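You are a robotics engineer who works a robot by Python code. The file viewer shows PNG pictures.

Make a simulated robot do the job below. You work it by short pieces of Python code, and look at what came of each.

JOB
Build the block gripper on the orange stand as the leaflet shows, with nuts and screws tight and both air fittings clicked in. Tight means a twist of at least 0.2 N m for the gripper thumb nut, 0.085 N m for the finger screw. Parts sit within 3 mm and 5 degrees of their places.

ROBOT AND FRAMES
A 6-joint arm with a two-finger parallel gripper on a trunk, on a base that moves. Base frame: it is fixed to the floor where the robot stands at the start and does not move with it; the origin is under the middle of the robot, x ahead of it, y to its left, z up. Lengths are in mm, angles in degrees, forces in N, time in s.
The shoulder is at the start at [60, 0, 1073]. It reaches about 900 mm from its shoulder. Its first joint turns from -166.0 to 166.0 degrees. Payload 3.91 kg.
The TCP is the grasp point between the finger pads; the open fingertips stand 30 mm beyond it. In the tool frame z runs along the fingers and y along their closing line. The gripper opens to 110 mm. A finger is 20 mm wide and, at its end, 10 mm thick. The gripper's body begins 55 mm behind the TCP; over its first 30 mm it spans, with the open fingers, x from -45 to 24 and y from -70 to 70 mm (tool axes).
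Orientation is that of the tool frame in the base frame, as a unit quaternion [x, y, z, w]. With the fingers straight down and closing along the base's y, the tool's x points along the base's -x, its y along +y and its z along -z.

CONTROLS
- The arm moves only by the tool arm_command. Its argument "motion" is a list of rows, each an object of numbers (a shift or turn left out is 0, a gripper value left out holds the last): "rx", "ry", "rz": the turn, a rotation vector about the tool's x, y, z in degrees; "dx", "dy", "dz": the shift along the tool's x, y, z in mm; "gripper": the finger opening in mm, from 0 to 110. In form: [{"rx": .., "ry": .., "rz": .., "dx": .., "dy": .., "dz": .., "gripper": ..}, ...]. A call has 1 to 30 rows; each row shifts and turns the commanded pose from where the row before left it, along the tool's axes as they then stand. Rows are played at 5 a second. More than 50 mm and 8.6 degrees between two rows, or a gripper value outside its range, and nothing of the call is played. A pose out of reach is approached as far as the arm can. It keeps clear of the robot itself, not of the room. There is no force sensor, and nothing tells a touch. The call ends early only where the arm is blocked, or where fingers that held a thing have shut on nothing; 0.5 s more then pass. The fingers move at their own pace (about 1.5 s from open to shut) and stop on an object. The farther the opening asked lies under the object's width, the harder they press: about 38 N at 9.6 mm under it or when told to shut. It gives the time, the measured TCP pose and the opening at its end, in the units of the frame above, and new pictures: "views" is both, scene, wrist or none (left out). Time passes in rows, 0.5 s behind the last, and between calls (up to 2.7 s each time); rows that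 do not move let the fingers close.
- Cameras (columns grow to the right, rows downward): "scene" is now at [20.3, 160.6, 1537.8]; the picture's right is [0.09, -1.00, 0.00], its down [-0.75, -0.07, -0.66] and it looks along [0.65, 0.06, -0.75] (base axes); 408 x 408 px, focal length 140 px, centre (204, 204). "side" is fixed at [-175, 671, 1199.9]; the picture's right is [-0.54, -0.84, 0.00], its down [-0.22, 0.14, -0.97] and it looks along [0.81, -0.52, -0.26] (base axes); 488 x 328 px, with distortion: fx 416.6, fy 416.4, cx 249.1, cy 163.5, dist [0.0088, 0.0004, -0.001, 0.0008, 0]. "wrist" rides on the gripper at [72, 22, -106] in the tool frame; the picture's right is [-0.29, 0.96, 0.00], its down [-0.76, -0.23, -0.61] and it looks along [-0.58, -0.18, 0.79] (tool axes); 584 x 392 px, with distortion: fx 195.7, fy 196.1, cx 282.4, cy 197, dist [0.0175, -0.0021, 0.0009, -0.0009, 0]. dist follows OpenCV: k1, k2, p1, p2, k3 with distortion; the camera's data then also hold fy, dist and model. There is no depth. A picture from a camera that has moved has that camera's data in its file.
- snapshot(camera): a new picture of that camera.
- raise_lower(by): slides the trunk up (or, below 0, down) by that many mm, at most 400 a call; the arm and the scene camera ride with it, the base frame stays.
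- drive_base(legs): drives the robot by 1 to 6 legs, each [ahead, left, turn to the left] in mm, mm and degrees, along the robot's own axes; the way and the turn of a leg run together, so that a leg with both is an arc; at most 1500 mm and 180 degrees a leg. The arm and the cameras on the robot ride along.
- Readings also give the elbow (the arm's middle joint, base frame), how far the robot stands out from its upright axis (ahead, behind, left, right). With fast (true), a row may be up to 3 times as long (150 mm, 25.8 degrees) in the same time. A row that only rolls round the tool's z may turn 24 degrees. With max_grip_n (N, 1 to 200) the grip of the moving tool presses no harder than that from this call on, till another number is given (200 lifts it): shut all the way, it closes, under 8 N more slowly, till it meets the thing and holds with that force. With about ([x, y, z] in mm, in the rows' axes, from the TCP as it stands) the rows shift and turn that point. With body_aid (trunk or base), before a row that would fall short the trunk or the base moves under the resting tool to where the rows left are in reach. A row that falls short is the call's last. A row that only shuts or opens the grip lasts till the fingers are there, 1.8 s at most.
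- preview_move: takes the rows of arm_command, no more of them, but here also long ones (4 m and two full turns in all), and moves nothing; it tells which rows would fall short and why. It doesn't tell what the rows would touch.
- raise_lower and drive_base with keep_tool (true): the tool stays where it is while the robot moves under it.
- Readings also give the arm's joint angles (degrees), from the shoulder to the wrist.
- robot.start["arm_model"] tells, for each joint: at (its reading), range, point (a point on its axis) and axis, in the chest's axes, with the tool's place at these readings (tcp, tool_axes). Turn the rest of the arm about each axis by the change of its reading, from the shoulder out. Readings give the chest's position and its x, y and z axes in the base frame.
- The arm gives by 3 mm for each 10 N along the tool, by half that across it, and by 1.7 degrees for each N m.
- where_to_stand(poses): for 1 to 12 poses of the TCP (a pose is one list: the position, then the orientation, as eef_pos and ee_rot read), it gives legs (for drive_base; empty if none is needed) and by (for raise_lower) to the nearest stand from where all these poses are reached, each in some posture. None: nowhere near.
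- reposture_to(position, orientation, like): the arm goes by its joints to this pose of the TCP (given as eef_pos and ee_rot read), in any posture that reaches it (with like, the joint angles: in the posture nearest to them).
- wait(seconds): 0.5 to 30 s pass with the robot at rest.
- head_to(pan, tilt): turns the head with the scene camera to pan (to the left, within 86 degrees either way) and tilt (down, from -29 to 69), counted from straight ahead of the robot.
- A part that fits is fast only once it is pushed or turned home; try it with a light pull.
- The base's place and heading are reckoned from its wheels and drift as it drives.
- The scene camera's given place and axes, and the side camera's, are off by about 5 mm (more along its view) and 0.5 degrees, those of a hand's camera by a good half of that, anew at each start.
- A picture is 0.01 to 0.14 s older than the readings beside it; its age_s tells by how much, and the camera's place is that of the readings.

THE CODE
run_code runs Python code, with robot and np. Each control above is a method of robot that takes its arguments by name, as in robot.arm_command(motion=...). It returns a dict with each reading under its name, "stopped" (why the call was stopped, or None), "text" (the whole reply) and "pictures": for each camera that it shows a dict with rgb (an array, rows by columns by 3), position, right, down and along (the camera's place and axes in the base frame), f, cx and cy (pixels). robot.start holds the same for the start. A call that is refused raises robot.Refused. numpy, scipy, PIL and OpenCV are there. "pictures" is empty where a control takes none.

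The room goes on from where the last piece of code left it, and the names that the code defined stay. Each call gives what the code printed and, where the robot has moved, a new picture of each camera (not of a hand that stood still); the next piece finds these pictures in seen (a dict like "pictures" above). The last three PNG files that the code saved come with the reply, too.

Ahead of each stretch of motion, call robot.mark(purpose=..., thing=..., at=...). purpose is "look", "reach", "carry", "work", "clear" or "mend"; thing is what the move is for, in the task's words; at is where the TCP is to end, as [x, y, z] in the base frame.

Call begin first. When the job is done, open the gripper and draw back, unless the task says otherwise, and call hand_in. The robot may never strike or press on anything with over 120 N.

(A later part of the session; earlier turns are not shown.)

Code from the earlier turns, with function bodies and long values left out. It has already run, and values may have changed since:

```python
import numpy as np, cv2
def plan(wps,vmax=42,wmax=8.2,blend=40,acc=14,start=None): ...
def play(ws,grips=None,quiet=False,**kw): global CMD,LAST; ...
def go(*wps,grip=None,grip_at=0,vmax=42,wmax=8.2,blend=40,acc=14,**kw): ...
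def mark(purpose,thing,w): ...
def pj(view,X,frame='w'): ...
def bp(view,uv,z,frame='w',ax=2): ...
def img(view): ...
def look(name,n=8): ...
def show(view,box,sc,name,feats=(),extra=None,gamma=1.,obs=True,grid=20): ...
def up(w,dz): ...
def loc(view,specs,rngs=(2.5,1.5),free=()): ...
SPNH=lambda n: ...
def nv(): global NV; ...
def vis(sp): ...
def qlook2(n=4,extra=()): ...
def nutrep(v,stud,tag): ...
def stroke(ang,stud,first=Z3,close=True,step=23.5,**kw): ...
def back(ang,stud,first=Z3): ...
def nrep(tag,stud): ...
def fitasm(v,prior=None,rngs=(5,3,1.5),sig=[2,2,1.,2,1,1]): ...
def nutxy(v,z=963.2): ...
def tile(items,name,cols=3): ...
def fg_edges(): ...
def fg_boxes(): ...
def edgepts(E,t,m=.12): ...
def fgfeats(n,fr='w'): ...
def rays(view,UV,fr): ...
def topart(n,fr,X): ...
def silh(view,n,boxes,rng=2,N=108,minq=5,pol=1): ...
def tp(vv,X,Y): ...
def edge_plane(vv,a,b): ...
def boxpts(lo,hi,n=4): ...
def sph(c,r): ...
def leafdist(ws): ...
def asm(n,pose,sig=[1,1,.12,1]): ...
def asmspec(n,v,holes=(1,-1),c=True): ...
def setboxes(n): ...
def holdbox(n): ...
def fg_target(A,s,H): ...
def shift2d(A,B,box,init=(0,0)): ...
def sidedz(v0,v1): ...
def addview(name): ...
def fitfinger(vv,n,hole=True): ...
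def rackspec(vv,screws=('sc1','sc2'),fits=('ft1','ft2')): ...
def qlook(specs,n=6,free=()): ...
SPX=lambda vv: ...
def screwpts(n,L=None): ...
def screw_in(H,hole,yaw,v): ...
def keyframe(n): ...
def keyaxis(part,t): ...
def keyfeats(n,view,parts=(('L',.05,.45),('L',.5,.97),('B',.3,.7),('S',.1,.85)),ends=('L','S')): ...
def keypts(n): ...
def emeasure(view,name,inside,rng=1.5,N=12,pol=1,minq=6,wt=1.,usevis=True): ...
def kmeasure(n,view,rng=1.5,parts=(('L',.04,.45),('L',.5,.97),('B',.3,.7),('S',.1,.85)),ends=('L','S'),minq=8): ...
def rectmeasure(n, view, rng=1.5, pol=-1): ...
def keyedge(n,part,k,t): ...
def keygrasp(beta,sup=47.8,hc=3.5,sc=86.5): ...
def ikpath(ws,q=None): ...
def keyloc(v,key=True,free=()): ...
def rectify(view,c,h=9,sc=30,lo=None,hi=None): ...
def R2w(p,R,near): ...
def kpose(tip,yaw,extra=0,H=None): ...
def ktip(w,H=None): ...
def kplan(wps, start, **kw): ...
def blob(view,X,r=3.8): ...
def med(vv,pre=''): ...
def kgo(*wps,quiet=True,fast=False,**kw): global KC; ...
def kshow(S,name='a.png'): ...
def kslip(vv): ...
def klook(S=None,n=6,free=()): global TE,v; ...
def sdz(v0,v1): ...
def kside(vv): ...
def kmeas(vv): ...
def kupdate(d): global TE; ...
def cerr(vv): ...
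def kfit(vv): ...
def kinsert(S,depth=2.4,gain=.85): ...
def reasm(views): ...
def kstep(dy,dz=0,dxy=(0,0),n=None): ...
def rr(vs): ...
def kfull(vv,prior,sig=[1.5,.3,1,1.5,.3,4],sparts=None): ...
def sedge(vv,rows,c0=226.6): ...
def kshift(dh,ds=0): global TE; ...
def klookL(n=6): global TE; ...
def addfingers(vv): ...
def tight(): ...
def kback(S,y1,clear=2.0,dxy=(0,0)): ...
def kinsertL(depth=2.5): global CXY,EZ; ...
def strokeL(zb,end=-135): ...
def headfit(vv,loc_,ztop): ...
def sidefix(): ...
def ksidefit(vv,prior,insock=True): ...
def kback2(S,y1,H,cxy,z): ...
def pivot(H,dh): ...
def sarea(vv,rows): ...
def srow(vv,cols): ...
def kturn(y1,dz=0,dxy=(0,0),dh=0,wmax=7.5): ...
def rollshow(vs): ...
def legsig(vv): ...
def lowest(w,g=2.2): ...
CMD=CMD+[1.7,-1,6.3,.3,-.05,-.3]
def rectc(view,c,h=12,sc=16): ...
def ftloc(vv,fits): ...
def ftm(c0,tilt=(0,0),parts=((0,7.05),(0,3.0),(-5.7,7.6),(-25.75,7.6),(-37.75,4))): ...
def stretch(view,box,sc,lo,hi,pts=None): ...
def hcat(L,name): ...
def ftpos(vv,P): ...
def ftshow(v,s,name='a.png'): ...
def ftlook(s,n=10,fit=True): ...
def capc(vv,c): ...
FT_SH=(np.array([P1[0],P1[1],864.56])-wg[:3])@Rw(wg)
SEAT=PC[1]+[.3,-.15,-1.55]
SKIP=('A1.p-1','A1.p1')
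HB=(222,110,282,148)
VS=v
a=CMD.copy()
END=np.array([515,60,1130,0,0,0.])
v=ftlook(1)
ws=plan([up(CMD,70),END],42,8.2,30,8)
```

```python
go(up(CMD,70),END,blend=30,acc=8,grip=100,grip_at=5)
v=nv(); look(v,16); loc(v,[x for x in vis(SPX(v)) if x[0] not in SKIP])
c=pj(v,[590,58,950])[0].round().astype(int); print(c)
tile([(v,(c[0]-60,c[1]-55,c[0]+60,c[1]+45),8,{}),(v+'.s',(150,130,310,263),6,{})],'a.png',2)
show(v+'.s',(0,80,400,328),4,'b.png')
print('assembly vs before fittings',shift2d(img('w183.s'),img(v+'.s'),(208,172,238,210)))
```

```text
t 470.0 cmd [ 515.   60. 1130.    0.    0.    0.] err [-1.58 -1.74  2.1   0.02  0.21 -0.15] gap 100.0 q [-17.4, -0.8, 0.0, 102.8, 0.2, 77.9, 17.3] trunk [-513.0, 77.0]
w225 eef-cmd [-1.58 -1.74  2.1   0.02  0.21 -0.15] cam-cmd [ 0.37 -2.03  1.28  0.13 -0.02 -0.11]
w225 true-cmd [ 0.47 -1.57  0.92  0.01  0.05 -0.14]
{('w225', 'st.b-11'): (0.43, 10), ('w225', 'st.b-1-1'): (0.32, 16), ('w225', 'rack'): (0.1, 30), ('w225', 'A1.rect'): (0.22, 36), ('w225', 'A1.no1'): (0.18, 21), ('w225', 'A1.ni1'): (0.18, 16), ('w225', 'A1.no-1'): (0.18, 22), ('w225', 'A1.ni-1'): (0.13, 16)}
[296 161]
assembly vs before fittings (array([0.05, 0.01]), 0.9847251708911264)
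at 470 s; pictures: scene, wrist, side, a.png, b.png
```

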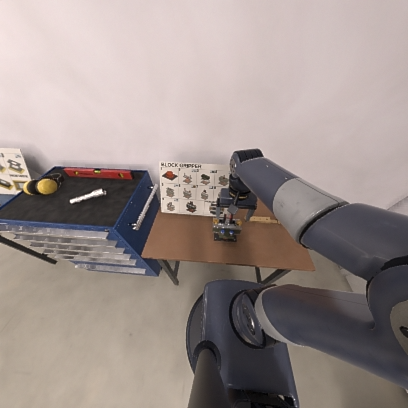

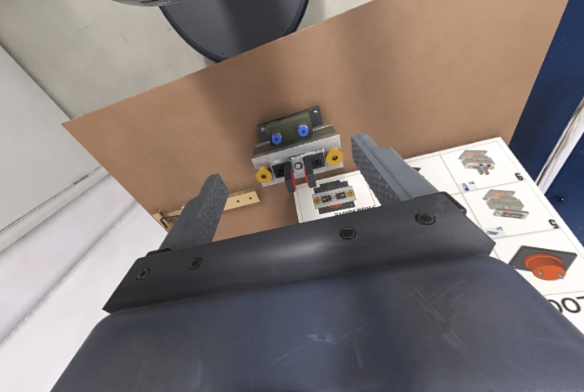

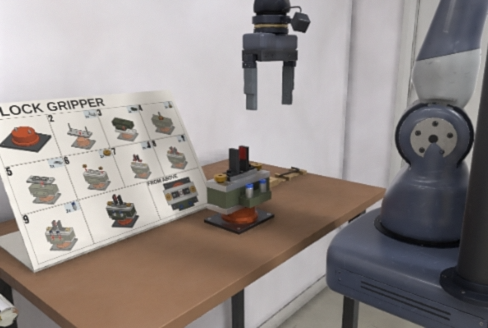

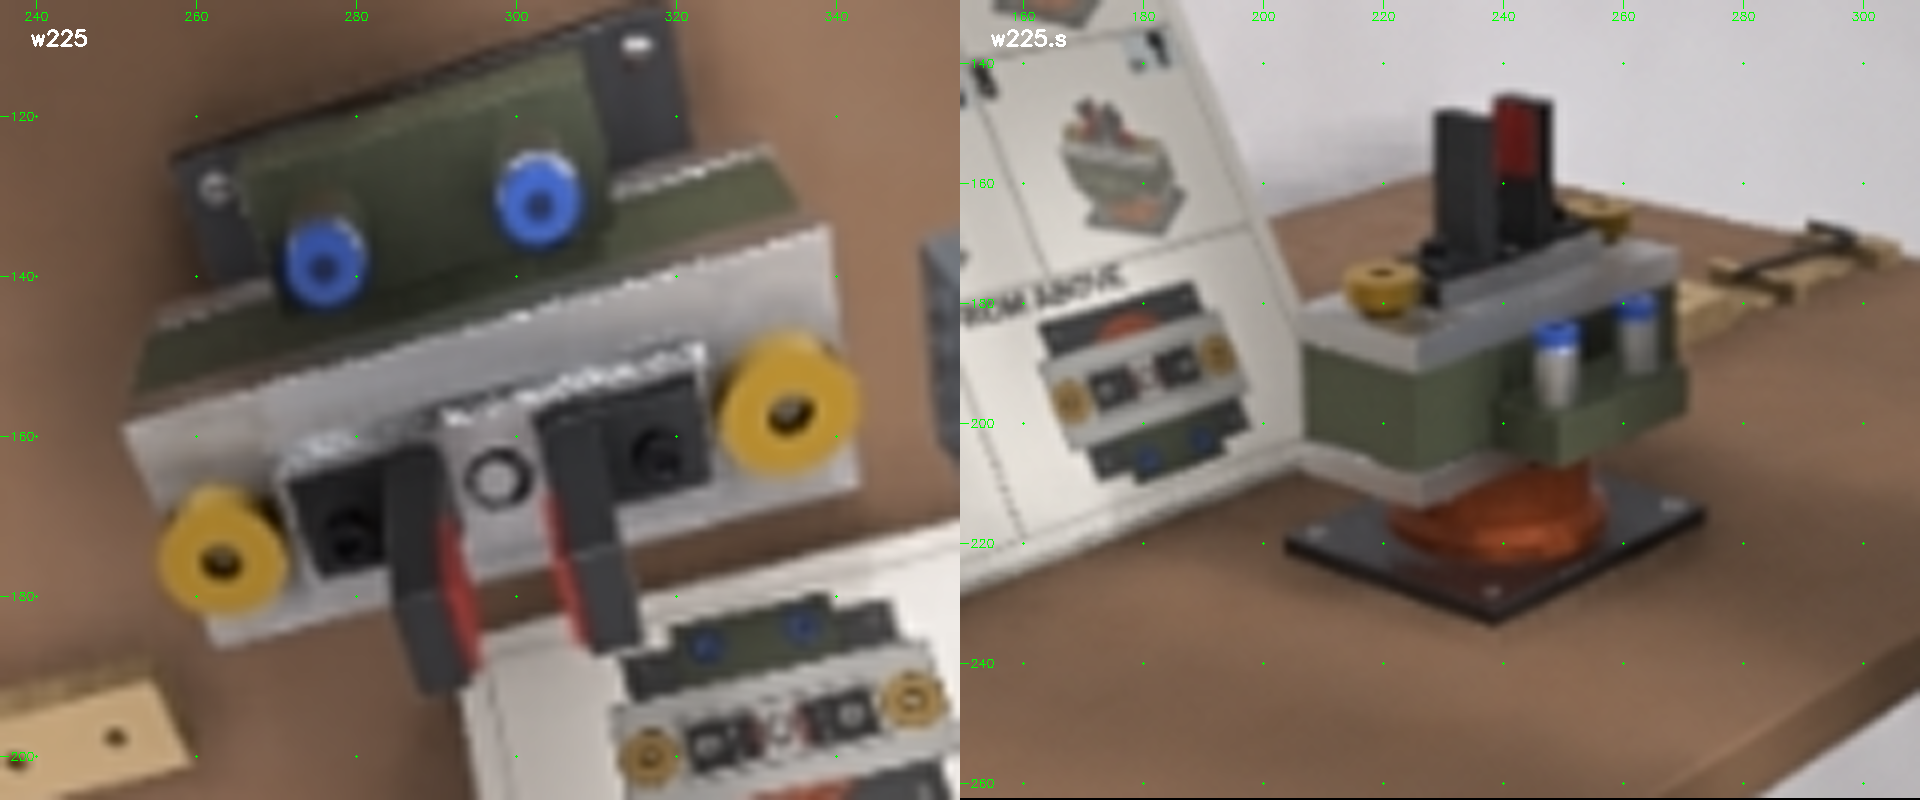

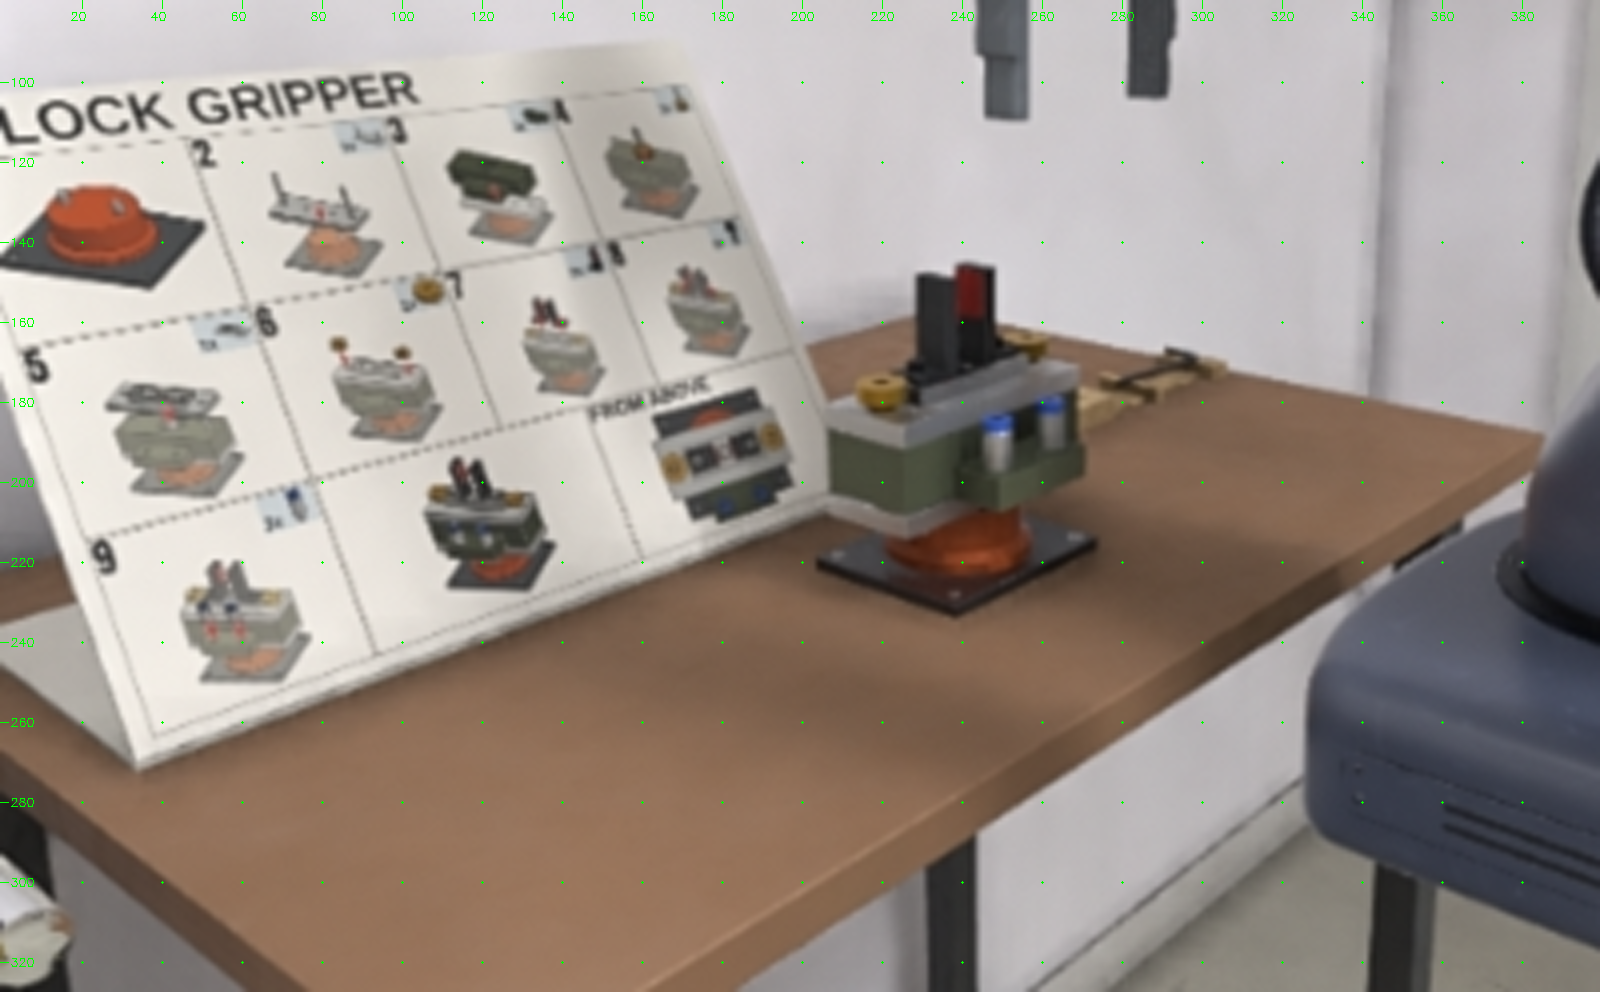

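Request:
hand_in()

```text
Handed in.
```

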